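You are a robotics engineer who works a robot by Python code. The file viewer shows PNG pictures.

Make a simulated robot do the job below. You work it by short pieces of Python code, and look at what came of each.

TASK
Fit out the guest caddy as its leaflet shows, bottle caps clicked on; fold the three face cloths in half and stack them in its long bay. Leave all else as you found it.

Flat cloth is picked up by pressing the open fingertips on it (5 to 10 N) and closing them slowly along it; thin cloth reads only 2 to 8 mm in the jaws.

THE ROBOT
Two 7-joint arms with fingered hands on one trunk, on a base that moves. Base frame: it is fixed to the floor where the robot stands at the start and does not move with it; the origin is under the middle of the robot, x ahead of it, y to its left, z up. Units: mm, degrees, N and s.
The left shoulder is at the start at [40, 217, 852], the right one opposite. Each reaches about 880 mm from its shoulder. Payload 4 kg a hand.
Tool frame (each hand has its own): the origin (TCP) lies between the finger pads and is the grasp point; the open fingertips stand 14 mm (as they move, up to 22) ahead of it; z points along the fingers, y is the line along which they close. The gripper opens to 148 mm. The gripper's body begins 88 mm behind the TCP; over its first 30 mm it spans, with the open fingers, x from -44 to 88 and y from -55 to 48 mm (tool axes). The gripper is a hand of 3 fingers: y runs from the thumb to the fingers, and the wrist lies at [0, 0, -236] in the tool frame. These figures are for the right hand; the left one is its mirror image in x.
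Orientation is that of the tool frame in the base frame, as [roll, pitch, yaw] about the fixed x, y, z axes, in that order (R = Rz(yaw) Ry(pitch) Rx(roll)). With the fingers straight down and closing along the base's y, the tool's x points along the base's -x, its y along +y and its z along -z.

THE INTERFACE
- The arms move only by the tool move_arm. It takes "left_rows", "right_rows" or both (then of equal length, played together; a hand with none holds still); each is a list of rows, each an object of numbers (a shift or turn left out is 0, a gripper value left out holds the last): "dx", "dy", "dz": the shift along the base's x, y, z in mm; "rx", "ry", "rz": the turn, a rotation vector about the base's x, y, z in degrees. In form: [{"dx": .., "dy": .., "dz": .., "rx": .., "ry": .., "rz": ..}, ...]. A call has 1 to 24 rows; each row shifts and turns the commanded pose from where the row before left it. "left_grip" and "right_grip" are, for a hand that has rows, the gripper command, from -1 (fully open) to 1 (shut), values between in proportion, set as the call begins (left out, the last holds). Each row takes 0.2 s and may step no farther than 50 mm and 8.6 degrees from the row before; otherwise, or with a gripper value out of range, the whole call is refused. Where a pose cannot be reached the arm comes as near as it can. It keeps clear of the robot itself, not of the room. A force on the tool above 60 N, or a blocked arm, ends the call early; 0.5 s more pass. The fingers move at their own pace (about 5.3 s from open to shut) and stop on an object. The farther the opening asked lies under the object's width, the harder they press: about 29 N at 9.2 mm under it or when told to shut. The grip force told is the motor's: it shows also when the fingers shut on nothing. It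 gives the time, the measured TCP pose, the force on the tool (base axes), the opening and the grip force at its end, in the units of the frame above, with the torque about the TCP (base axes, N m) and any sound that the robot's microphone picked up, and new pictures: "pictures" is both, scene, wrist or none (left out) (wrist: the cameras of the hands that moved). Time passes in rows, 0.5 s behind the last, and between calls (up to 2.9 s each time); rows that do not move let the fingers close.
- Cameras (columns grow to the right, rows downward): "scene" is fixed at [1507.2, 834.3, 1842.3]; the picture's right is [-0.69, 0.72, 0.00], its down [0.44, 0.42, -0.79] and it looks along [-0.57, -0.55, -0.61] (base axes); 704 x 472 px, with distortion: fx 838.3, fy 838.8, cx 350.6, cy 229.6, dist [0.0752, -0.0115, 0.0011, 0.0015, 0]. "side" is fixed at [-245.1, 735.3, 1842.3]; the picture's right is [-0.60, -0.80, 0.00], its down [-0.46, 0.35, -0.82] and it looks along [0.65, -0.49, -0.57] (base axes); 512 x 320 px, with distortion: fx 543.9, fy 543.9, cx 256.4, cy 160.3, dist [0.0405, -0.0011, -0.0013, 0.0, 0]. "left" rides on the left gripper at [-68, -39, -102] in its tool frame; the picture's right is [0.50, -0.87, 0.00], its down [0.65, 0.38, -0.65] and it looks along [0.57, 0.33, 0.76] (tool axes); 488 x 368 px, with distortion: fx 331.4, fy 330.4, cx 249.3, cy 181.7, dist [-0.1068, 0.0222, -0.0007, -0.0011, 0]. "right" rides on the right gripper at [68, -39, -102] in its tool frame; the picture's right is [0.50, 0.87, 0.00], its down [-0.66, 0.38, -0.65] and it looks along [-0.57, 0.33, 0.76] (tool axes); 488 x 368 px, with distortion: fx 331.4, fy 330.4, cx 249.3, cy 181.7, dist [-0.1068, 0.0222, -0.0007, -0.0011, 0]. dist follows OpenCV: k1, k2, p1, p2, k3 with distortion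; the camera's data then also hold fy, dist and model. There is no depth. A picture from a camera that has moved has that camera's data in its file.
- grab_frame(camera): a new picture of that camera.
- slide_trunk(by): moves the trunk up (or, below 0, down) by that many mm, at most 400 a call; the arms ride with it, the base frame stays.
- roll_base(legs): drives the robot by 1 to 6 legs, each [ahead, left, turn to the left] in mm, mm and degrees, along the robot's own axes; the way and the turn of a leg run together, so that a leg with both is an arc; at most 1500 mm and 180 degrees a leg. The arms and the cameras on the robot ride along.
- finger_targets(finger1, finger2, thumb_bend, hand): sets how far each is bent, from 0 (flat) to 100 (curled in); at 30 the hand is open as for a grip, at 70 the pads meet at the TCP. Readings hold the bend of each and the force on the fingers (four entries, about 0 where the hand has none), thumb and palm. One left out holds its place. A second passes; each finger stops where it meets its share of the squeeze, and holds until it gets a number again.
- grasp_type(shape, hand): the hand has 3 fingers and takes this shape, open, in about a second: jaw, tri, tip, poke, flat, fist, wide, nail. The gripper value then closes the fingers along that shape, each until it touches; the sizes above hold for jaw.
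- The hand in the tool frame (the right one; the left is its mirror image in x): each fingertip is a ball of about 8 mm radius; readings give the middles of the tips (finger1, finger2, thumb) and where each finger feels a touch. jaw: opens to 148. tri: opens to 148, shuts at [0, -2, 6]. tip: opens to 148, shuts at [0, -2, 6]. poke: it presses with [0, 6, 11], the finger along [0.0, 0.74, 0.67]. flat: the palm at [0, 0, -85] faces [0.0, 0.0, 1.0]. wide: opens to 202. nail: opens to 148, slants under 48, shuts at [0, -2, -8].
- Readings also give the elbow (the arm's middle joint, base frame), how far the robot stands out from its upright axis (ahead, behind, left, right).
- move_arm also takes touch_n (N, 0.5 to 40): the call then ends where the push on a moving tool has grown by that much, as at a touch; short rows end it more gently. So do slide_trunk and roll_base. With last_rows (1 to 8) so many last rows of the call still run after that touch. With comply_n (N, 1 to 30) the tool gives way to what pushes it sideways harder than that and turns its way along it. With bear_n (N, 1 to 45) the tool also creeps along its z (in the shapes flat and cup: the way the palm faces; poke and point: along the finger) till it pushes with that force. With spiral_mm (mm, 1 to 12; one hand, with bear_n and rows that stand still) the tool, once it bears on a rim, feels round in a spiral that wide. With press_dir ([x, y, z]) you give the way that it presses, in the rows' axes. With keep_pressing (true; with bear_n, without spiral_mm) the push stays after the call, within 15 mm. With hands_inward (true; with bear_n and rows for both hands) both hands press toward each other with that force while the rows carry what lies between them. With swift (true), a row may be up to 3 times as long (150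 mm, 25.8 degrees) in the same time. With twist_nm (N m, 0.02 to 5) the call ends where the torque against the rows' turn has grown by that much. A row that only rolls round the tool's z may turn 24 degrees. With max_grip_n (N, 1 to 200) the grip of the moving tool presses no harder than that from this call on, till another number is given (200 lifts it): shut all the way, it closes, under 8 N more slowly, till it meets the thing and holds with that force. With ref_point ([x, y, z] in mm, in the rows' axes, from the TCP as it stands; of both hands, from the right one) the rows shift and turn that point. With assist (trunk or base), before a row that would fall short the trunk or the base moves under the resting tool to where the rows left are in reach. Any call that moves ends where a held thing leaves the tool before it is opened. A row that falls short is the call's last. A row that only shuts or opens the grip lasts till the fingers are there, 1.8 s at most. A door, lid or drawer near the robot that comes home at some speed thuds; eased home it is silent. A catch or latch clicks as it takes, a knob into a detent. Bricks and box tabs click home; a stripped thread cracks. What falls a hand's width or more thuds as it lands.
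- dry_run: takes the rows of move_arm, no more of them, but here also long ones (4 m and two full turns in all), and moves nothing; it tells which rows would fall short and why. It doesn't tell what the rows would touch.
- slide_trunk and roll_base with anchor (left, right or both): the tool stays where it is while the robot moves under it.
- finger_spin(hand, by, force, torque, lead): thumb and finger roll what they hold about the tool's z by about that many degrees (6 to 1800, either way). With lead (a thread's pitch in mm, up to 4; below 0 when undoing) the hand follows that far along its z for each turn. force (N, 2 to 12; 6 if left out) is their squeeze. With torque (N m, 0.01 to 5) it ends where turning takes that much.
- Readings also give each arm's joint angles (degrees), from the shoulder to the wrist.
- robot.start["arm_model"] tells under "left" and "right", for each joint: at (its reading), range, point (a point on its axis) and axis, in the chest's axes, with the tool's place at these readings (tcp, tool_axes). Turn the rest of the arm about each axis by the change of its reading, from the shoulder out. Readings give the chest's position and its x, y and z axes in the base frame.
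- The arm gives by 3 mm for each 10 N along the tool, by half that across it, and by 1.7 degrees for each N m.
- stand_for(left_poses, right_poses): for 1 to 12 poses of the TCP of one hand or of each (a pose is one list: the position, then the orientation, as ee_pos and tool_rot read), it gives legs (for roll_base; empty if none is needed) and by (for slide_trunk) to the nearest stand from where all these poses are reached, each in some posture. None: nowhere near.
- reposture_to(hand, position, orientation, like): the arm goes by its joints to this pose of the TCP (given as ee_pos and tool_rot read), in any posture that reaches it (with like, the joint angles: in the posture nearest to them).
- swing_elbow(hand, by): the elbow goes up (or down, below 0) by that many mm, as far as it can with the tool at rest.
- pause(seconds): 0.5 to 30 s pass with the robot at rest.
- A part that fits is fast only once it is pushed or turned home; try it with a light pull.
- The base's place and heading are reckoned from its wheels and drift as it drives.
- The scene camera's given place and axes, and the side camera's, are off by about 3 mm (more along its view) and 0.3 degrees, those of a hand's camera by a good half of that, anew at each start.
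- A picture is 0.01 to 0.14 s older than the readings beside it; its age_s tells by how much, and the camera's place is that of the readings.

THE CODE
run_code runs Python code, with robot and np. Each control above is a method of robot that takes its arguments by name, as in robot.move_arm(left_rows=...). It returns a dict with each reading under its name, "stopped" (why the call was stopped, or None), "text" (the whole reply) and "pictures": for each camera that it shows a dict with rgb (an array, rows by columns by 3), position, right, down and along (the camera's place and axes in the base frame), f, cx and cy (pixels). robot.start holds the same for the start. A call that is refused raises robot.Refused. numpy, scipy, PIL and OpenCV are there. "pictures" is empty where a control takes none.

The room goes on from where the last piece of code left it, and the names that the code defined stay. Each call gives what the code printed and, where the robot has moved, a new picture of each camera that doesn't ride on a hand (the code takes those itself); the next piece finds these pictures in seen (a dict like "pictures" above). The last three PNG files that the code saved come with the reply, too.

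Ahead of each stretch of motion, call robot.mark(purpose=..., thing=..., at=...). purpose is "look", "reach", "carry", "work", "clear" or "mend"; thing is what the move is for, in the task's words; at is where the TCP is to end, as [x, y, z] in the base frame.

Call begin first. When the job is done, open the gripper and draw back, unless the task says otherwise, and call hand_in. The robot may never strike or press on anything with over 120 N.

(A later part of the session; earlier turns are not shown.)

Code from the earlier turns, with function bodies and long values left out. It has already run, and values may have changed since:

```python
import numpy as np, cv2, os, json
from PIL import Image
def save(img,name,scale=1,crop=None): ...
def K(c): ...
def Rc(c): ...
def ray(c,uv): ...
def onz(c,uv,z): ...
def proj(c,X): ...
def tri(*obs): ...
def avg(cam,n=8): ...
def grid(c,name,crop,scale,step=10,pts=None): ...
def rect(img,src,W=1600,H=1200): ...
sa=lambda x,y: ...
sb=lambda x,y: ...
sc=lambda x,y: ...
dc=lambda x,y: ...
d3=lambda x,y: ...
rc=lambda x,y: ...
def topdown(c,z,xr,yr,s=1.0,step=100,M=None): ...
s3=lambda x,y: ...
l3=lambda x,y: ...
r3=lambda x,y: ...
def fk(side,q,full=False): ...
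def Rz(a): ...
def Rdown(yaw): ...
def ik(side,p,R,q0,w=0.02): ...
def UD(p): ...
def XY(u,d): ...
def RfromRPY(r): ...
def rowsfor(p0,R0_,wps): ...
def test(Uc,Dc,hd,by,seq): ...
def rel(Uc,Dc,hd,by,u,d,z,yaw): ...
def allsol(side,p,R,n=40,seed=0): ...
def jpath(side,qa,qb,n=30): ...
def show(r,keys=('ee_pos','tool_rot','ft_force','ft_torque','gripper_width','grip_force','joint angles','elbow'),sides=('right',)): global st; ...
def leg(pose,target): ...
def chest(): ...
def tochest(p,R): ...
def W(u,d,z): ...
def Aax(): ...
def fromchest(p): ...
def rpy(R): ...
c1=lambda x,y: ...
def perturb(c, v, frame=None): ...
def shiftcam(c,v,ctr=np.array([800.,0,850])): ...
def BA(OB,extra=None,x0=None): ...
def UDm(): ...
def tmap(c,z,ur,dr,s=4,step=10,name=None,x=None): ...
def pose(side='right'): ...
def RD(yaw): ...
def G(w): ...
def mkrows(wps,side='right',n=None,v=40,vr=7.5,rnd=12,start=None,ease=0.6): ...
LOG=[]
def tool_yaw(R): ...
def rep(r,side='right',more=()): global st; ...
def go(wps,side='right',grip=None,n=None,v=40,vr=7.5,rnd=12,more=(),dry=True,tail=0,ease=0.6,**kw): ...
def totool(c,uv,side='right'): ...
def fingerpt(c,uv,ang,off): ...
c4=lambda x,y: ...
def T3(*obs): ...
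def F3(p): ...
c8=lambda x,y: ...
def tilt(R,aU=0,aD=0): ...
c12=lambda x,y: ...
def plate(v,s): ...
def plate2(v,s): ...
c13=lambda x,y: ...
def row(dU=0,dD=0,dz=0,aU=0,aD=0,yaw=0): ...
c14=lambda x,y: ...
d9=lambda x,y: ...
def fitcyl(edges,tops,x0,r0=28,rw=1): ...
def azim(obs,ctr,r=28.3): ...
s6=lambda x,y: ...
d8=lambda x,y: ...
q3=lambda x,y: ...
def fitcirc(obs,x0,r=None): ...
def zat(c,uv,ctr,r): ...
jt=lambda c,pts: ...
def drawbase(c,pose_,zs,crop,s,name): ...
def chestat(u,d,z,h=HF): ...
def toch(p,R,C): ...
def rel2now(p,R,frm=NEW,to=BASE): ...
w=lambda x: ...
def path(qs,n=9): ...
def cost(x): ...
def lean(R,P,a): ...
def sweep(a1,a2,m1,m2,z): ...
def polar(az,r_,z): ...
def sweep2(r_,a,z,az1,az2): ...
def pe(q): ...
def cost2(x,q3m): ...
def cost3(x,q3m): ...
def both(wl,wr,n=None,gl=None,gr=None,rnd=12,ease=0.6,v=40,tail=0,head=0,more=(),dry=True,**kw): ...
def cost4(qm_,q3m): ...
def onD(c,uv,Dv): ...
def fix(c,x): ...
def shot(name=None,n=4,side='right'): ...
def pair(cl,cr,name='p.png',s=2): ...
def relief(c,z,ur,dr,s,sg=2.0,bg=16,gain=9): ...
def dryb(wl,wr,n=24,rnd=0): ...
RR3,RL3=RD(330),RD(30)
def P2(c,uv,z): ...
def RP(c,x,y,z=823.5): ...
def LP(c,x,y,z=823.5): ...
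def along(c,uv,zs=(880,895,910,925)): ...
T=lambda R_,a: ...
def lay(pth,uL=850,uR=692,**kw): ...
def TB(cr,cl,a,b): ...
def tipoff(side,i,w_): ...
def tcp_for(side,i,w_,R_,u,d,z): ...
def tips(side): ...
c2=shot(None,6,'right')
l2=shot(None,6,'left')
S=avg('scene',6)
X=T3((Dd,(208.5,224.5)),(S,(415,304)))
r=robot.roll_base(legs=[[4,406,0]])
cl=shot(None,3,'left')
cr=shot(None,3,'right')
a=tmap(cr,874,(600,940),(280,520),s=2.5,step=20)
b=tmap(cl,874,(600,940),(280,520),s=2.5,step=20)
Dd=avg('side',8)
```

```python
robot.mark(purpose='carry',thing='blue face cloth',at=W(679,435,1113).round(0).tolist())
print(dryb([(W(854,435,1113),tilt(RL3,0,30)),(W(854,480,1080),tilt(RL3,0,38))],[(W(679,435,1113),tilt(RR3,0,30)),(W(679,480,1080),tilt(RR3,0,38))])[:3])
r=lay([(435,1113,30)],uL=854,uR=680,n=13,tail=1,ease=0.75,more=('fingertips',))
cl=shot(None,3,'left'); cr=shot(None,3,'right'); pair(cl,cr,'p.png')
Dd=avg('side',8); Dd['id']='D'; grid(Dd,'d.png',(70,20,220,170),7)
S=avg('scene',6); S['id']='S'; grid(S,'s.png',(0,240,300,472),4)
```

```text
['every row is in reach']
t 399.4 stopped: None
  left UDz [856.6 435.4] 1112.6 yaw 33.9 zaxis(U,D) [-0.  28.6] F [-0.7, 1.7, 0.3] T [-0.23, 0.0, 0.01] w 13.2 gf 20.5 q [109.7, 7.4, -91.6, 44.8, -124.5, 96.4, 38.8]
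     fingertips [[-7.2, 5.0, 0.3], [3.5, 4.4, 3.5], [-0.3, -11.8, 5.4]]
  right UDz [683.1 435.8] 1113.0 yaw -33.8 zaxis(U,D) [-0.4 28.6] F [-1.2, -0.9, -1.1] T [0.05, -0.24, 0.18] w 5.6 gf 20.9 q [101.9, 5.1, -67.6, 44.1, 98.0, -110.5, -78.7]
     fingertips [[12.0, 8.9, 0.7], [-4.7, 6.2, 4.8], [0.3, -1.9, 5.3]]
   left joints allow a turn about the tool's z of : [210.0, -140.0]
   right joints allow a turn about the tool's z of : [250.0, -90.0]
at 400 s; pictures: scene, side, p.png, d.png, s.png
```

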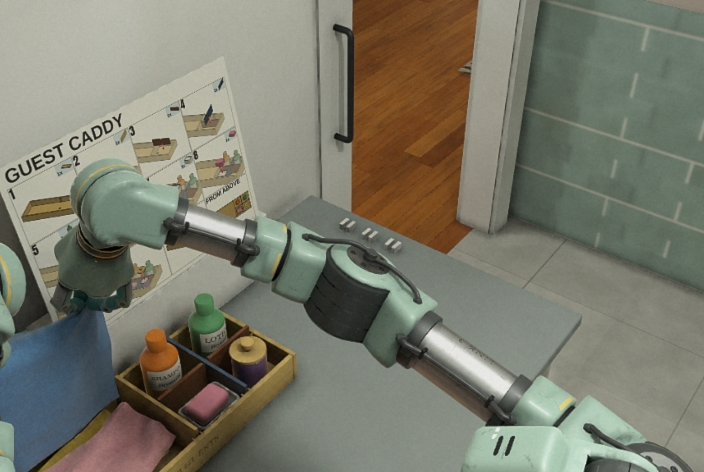

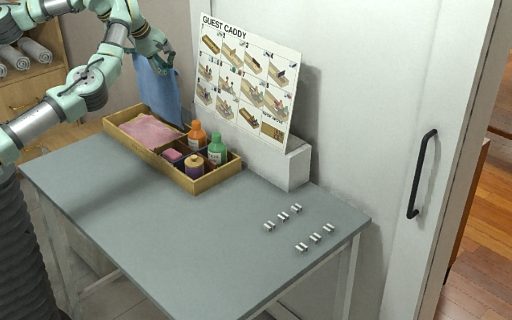

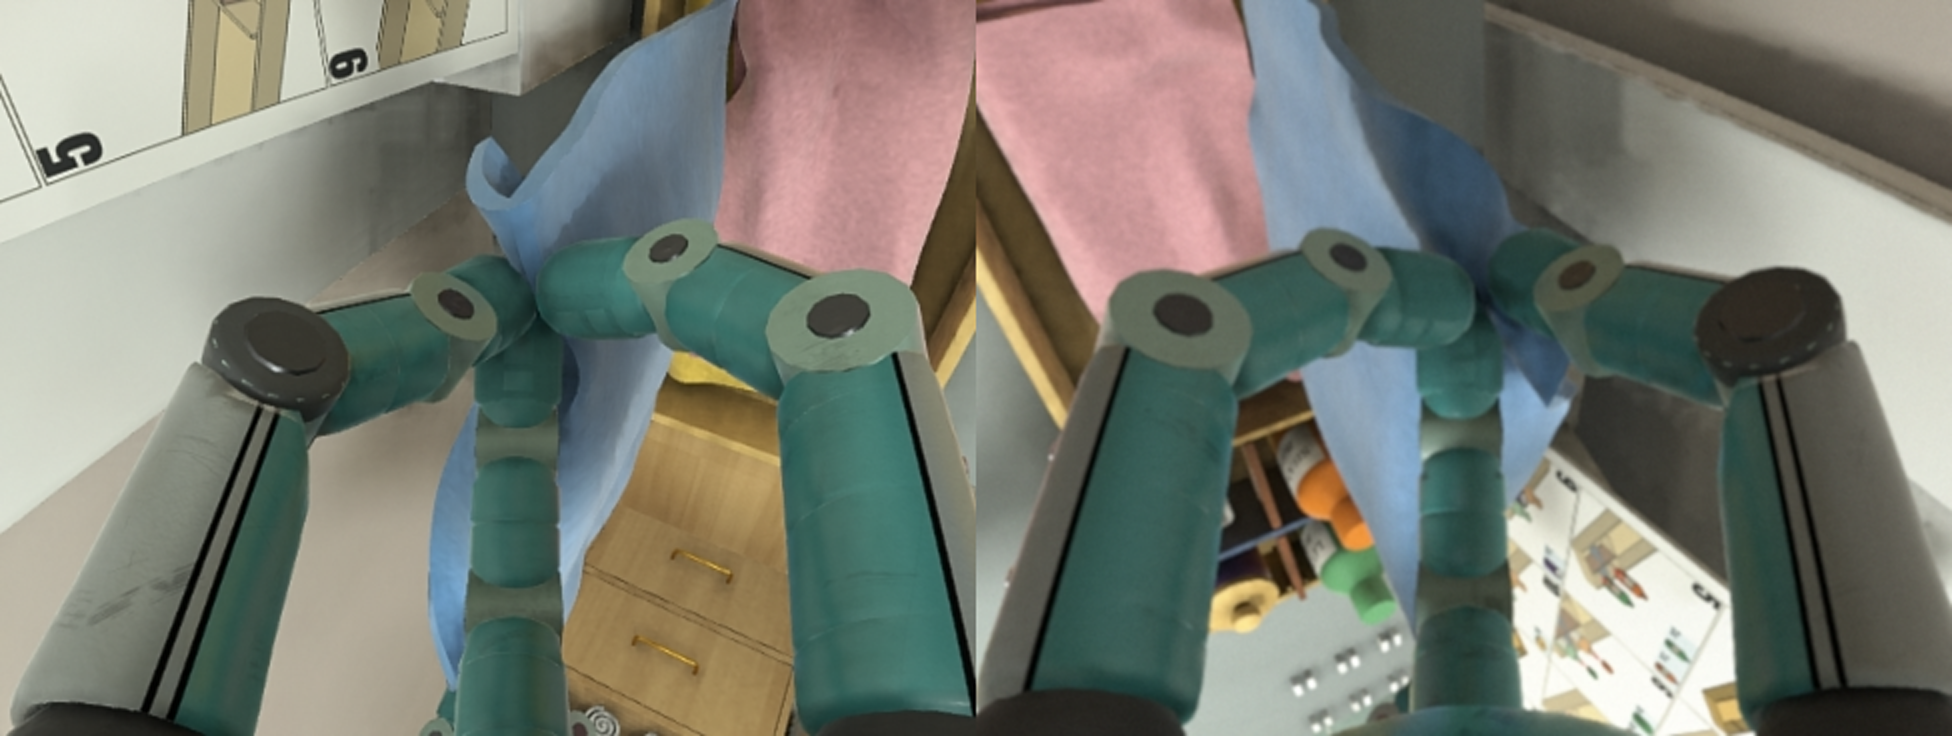

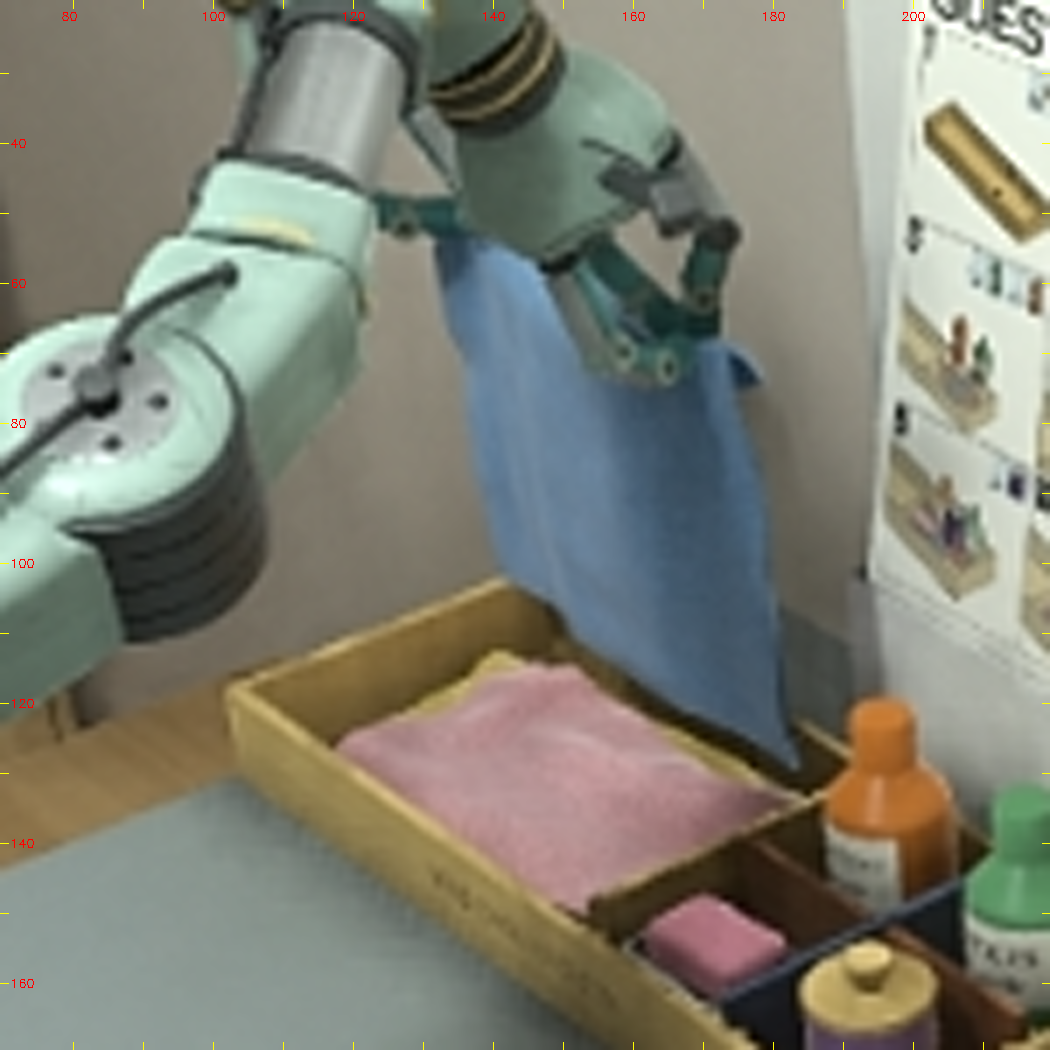

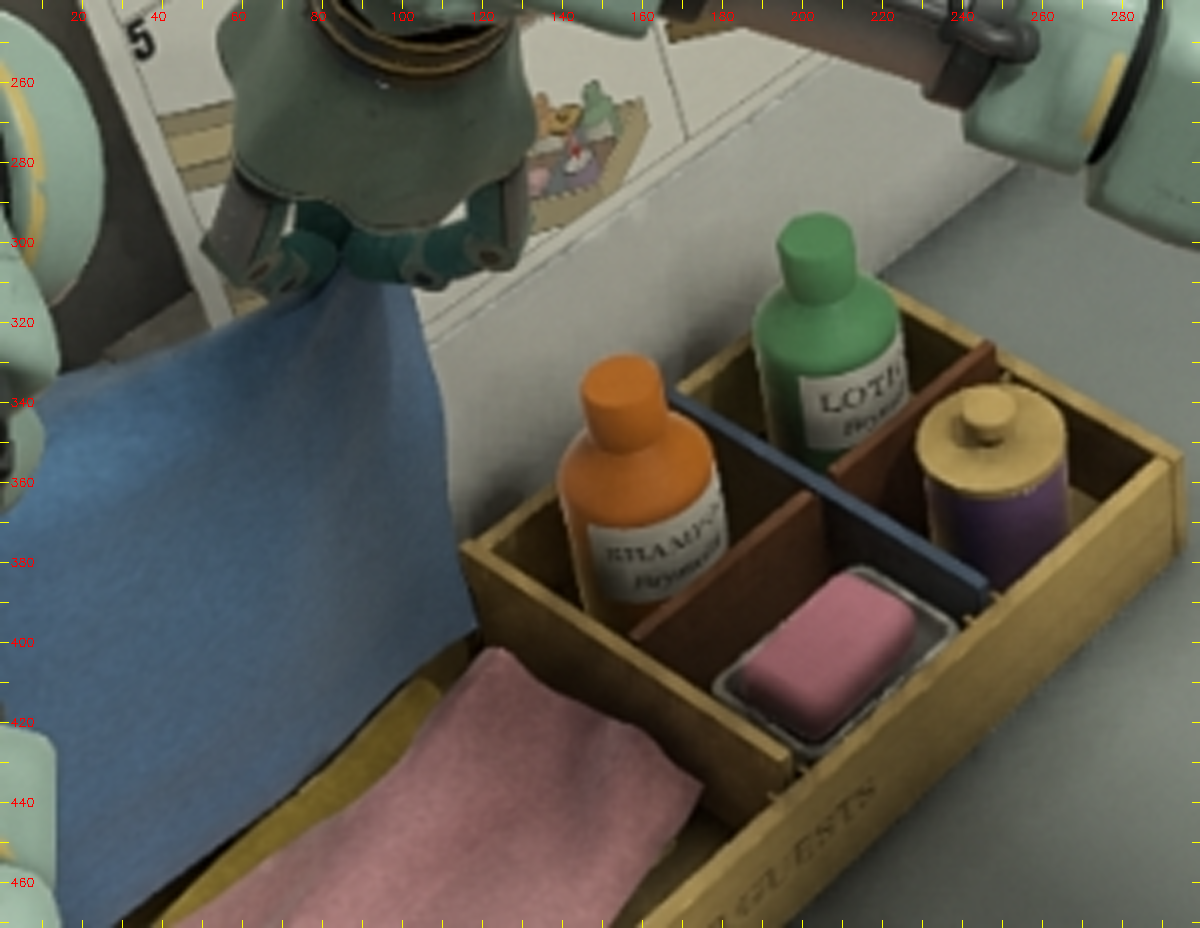

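```python
X=T3((Dd,(183.5,129.3)),(S,(118.5,396.5))); print('BR',X)
for px in [(175,124),(165,118.5),(155,114),(148,106),(141.5,101)]:
    print(px,[P2(Dd,px,z) for z in (X[1]-6,X[1],X[1]+6)])
for px in [(100,409),(80,427),(55,450),(30,469)]:
    print(px,[P2(S,px,z) for z in (X[1]-6,X[1],X[1]+6)])
```

```text
BR (array([647.5, 453.8]), np.float64(887.8), [0.9, 0.9])
(175, 124) [array([703.2, 460.7]), array([694.9, 455.1]), array([686.5, 449.5])]
(165, 118.5) [array([756.3, 457.7]), array([747.6, 452.2]), array([739. , 446.6])]
(155, 114) [array([805.4, 450.7]), array([796.4, 445.1]), array([787.4, 439.6])]
(148, 106) [array([869.4, 465.5]), array([860. , 459.9]), array([850.6, 454.3])]
(141.5, 101) [array([916.2, 469.6]), array([906.5, 463.9]), array([896.9, 458.3])]
(100, 409) [array([676.6, 460.8]), array([679.4, 455.8]), array([682.1, 450.9])]
(80, 427) [array([715. , 457.5]), array([717.5, 452.6]), array([720. , 447.7])]
(55, 450) [array([761., 453.]), array([763.2, 448.1]), array([765.5, 443.3])]
(30, 469) [array([800.5, 454.2]), array([802.5, 449.3]), array([804.5, 444.4])]
at 400 s; pictures: none, as the robot has not moved
```

```python
robot.mark(purpose='work',thing='blue face cloth',at=W(680,404,1036).round(0).tolist())
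r=lay([(459,1088,33),(404,1036,26)],uL=853,uR=680,n=14,rnd=5)
cl=shot(None,3,'left'); cr=shot(None,3,'right'); pair(cl,cr,'p.png')
Dd=avg('side',8); Dd['id']='D'; grid(Dd,'d.png',(70,20,220,170),7)
S=avg('scene',6); S['id']='S'; grid(S,'s.png',(0,240,300,472),4)
```

```text
t 403.5 stopped: None
  left UDz [852.4 403.8] 1035.5 yaw 32.6 zaxis(U,D) [ 0.  25.1] F [-0.5, 1.3, 0.1] T [-0.19, 0.0, 0.01] w 13.2 gf 20.8 q [104.4, 13.4, -92.8, 61.6, -126.4, 95.3, 50.1]
  right UDz [679.7 403.5] 1035.6 yaw -32.8 zaxis(U,D) [ 0.3 25. ] F [-1.1, -0.9, -0.6] T [0.07, -0.22, 0.15] w 5.6 gf 21.2 q [94.1, 12.4, -69.9, 62.1, 101.2, -112.7, -67.5]
   left joints allow a turn about the tool's z of : [220.0, -140.0]
   right joints allow a turn about the tool's z of : [250.0, -100.0]
at 404 s; pictures: scene, side, p.png, d.png, s.png
```

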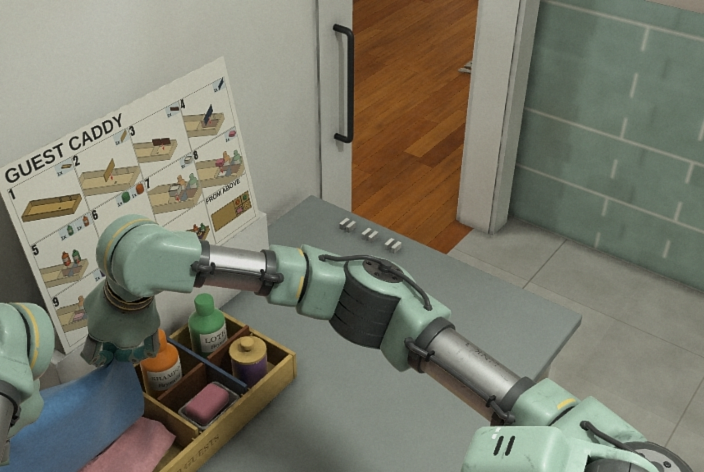

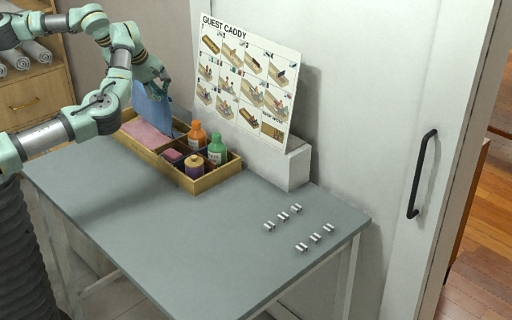

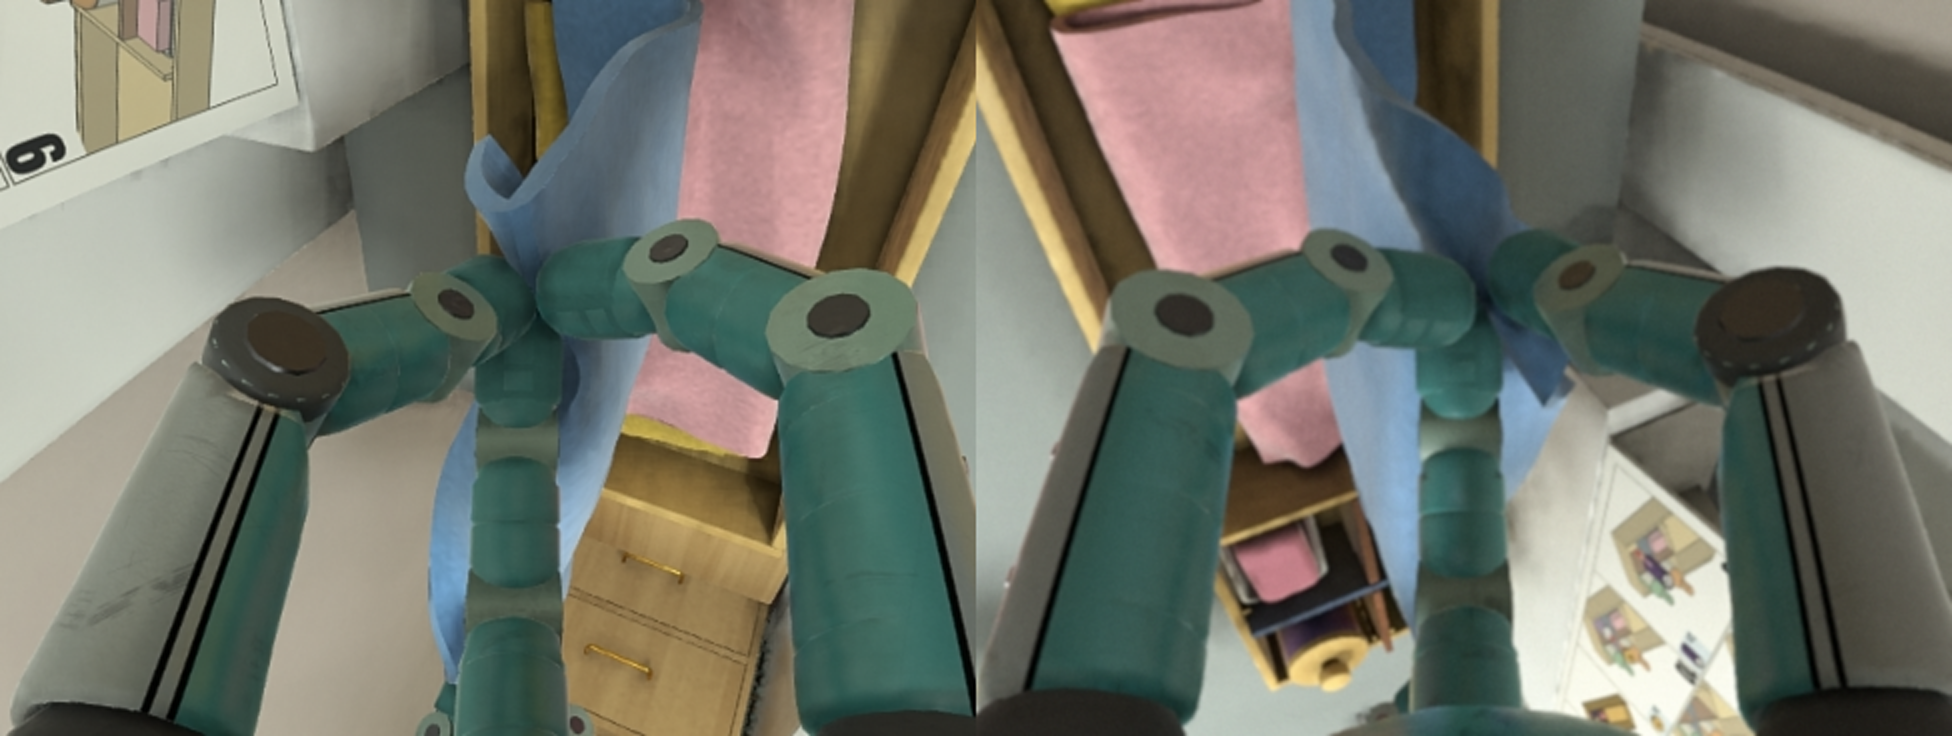

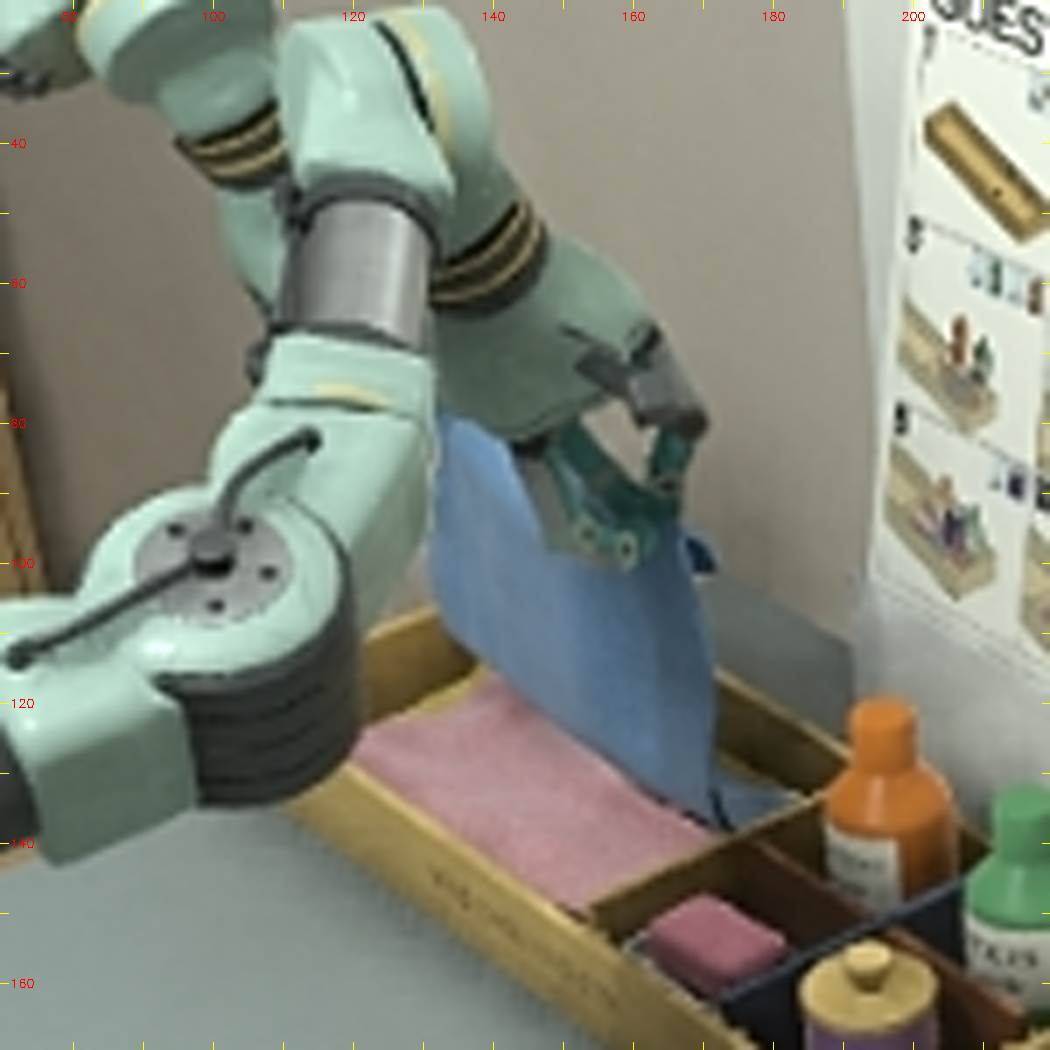

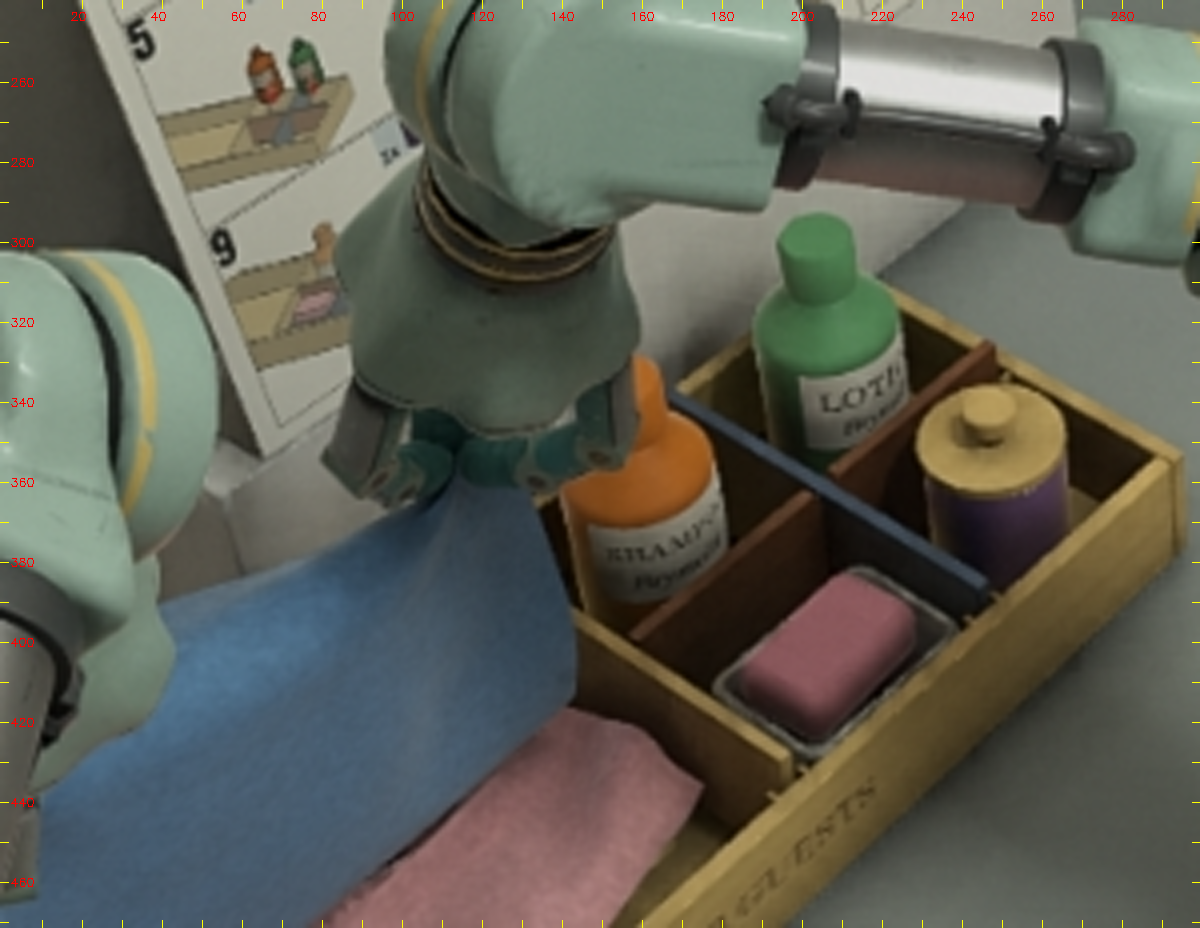

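```python
print([RP(cr,*p,z=862) for p in [(552,3),(568,120)]],[LP(cl,*p,z=860) for p in [(1413,3),(1416,90)]])
robot.mark(purpose='work',thing='blue face cloth',at=W(680,335,965).round(0).tolist())
r=lay([(335,965,16)],uL=853,uR=680,n=10)
cl=shot(None,3,'left'); cr=shot(None,3,'right'); pair(cl,cr,'p.png')
a=tmap(cr,858,(620,930),(300,500),s=3,step=20)
b=tmap(cl,858,(620,930),(300,500),s=3,step=20)
Image.fromarray(np.vstack([a,b])).save('t.png')
S=avg('scene',6); S['id']='S'; grid(S,'s.png',(0,300,240,472),5)
```

```text
[array([660.3, 465.2]), array([706.7, 455.7])] [array([873.4, 461.5]), array([838.7, 460.7])]
t 406.3 stopped: None
  left UDz [853.7 334.8] 964.7 yaw 31.1 zaxis(U,D) [-0.1 15.6] F [-0.9, 0.6, 0.1] T [-0.1, -0.04, 0.04] w 11.6 gf 20.7 q [99.5, 18.5, -92.7, 76.0, -126.0, 100.8, 56.6]
  right UDz [680.2 335.4] 965.0 yaw -30.9 zaxis(U,D) [-0.2 15.7] F [-0.1, -0.7, -0.3] T [0.07, -0.07, 0.05] w 5.6 gf 20.9 q [89.8, 17.6, -75.0, 76.2, 111.9, -117.8, -54.5]
   left joints allow a turn about the tool's z of : [230.0, -130.0]
   right joints allow a turn about the tool's z of : [260.0, -130.0]
at 406 s; pictures: scene, side, p.png, t.png, s.png
```

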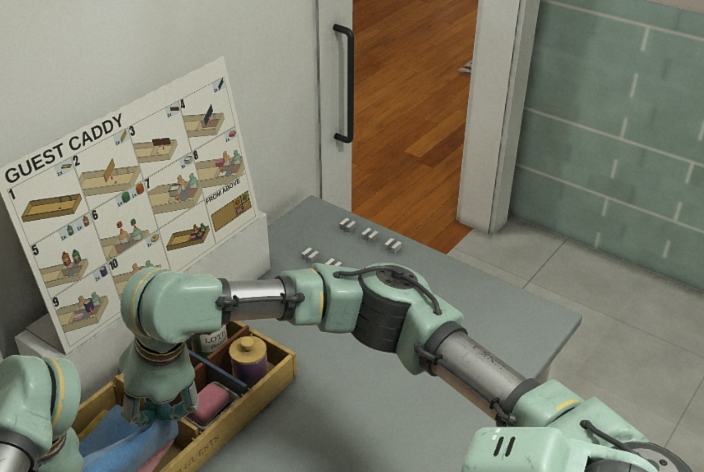

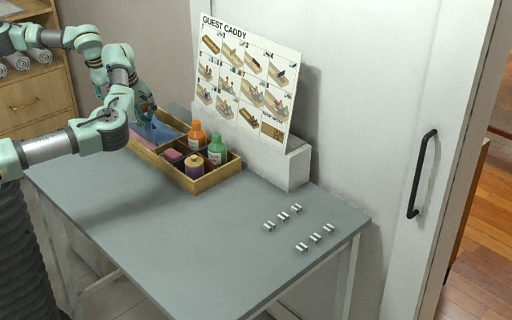

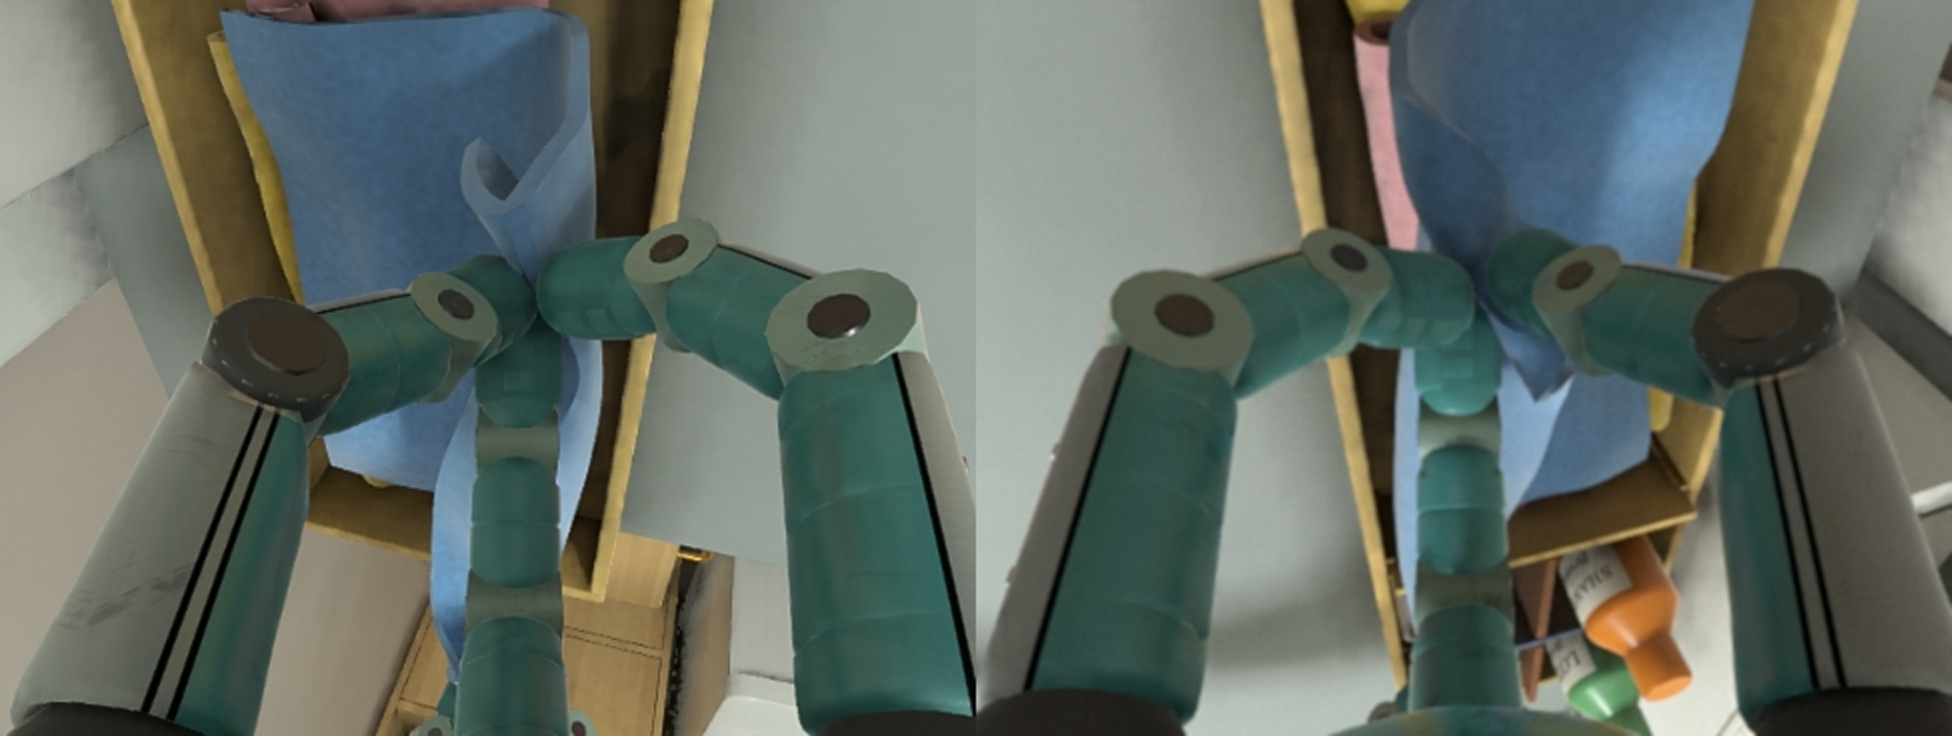

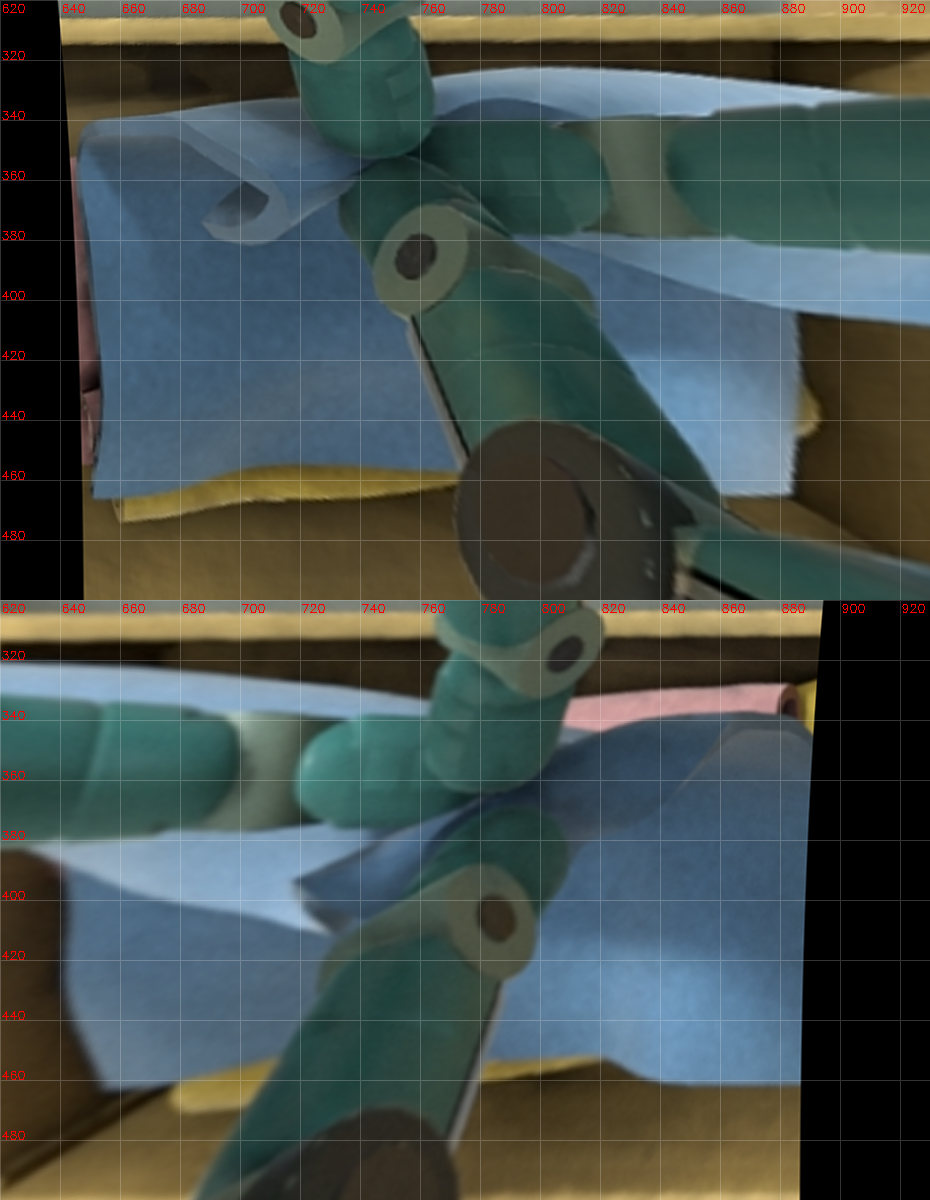

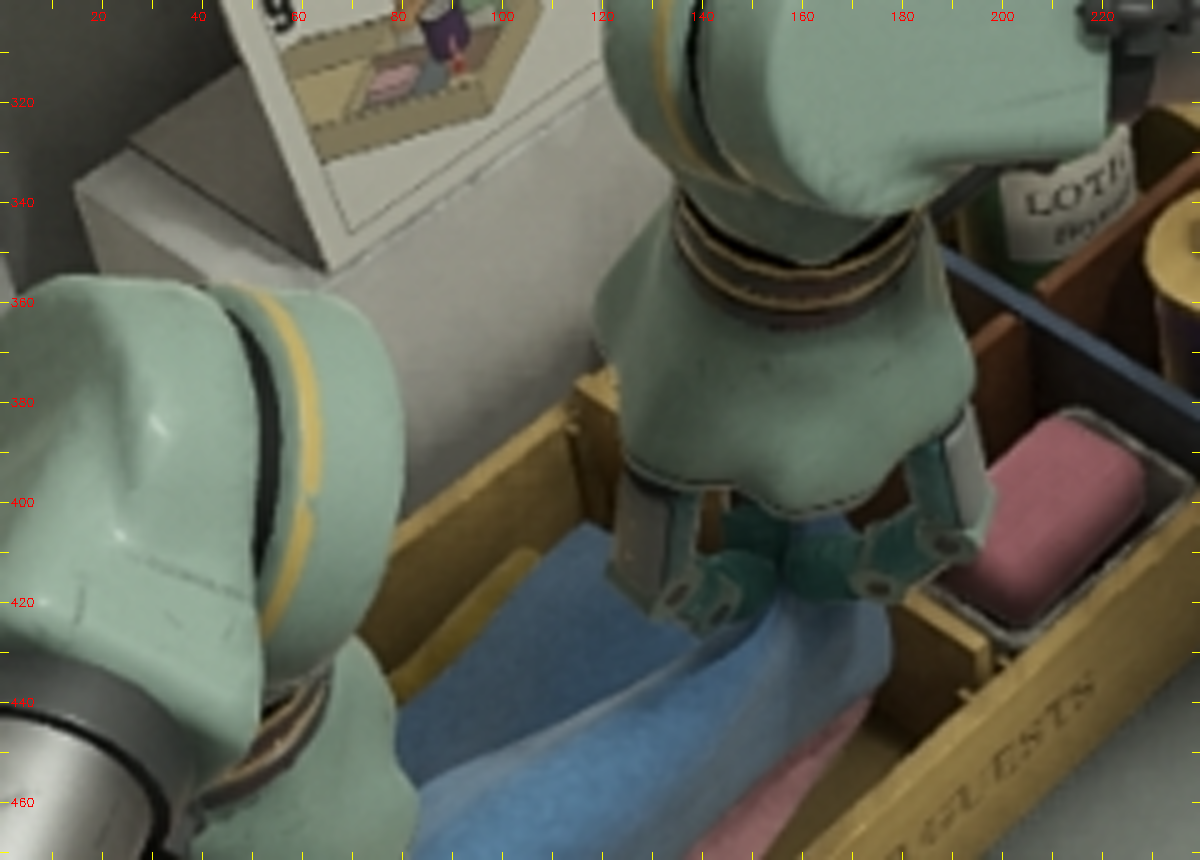

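```python
robot.mark(purpose='work',thing='blue face cloth',at=W(681,428,914).round(0).tolist())
r=lay([(378,950,23),(428,914,33)],uL=855,uR=681,n=12,rnd=10)
cl=shot(None,3,'left'); cr=shot(None,3,'right'); pair(cl,cr,'p.png')
Dd=avg('side',8); Dd['id']='D'; grid(Dd,'d.png',(70,40,220,190),7)
S=avg('scene',6); S['id']='S'; grid(S,'s.png',(0,300,240,472),5)
```

```text
t 409.1 stopped: None
  left UDz [854.8 427.3] 914.6 yaw 34.4 zaxis(U,D) [ 0.  31.5] F [-1.4, 1.2, 0.6] T [-0.09, -0.08, 0.09] w 10.4 gf 21.2 q [90.5, 16.0, -92.2, 68.2, -139.9, 81.2, 64.4]
  right UDz [681.5 427.7] 914.0 yaw -34.7 zaxis(U,D) [ 0.1 31.3] F [-1.9, -0.9, -0.8] T [0.03, -0.32, 0.27] w 5.6 gf 20.9 q [80.5, 14.5, -71.9, 68.1, 78.2, -94.9, -70.4]
   left joints allow a turn about the tool's z of : [250.0, -120.0]
   right joints allow a turn about the tool's z of : [280.0, -100.0]
at 409 s; pictures: scene, side, p.png, d.png, s.png
```

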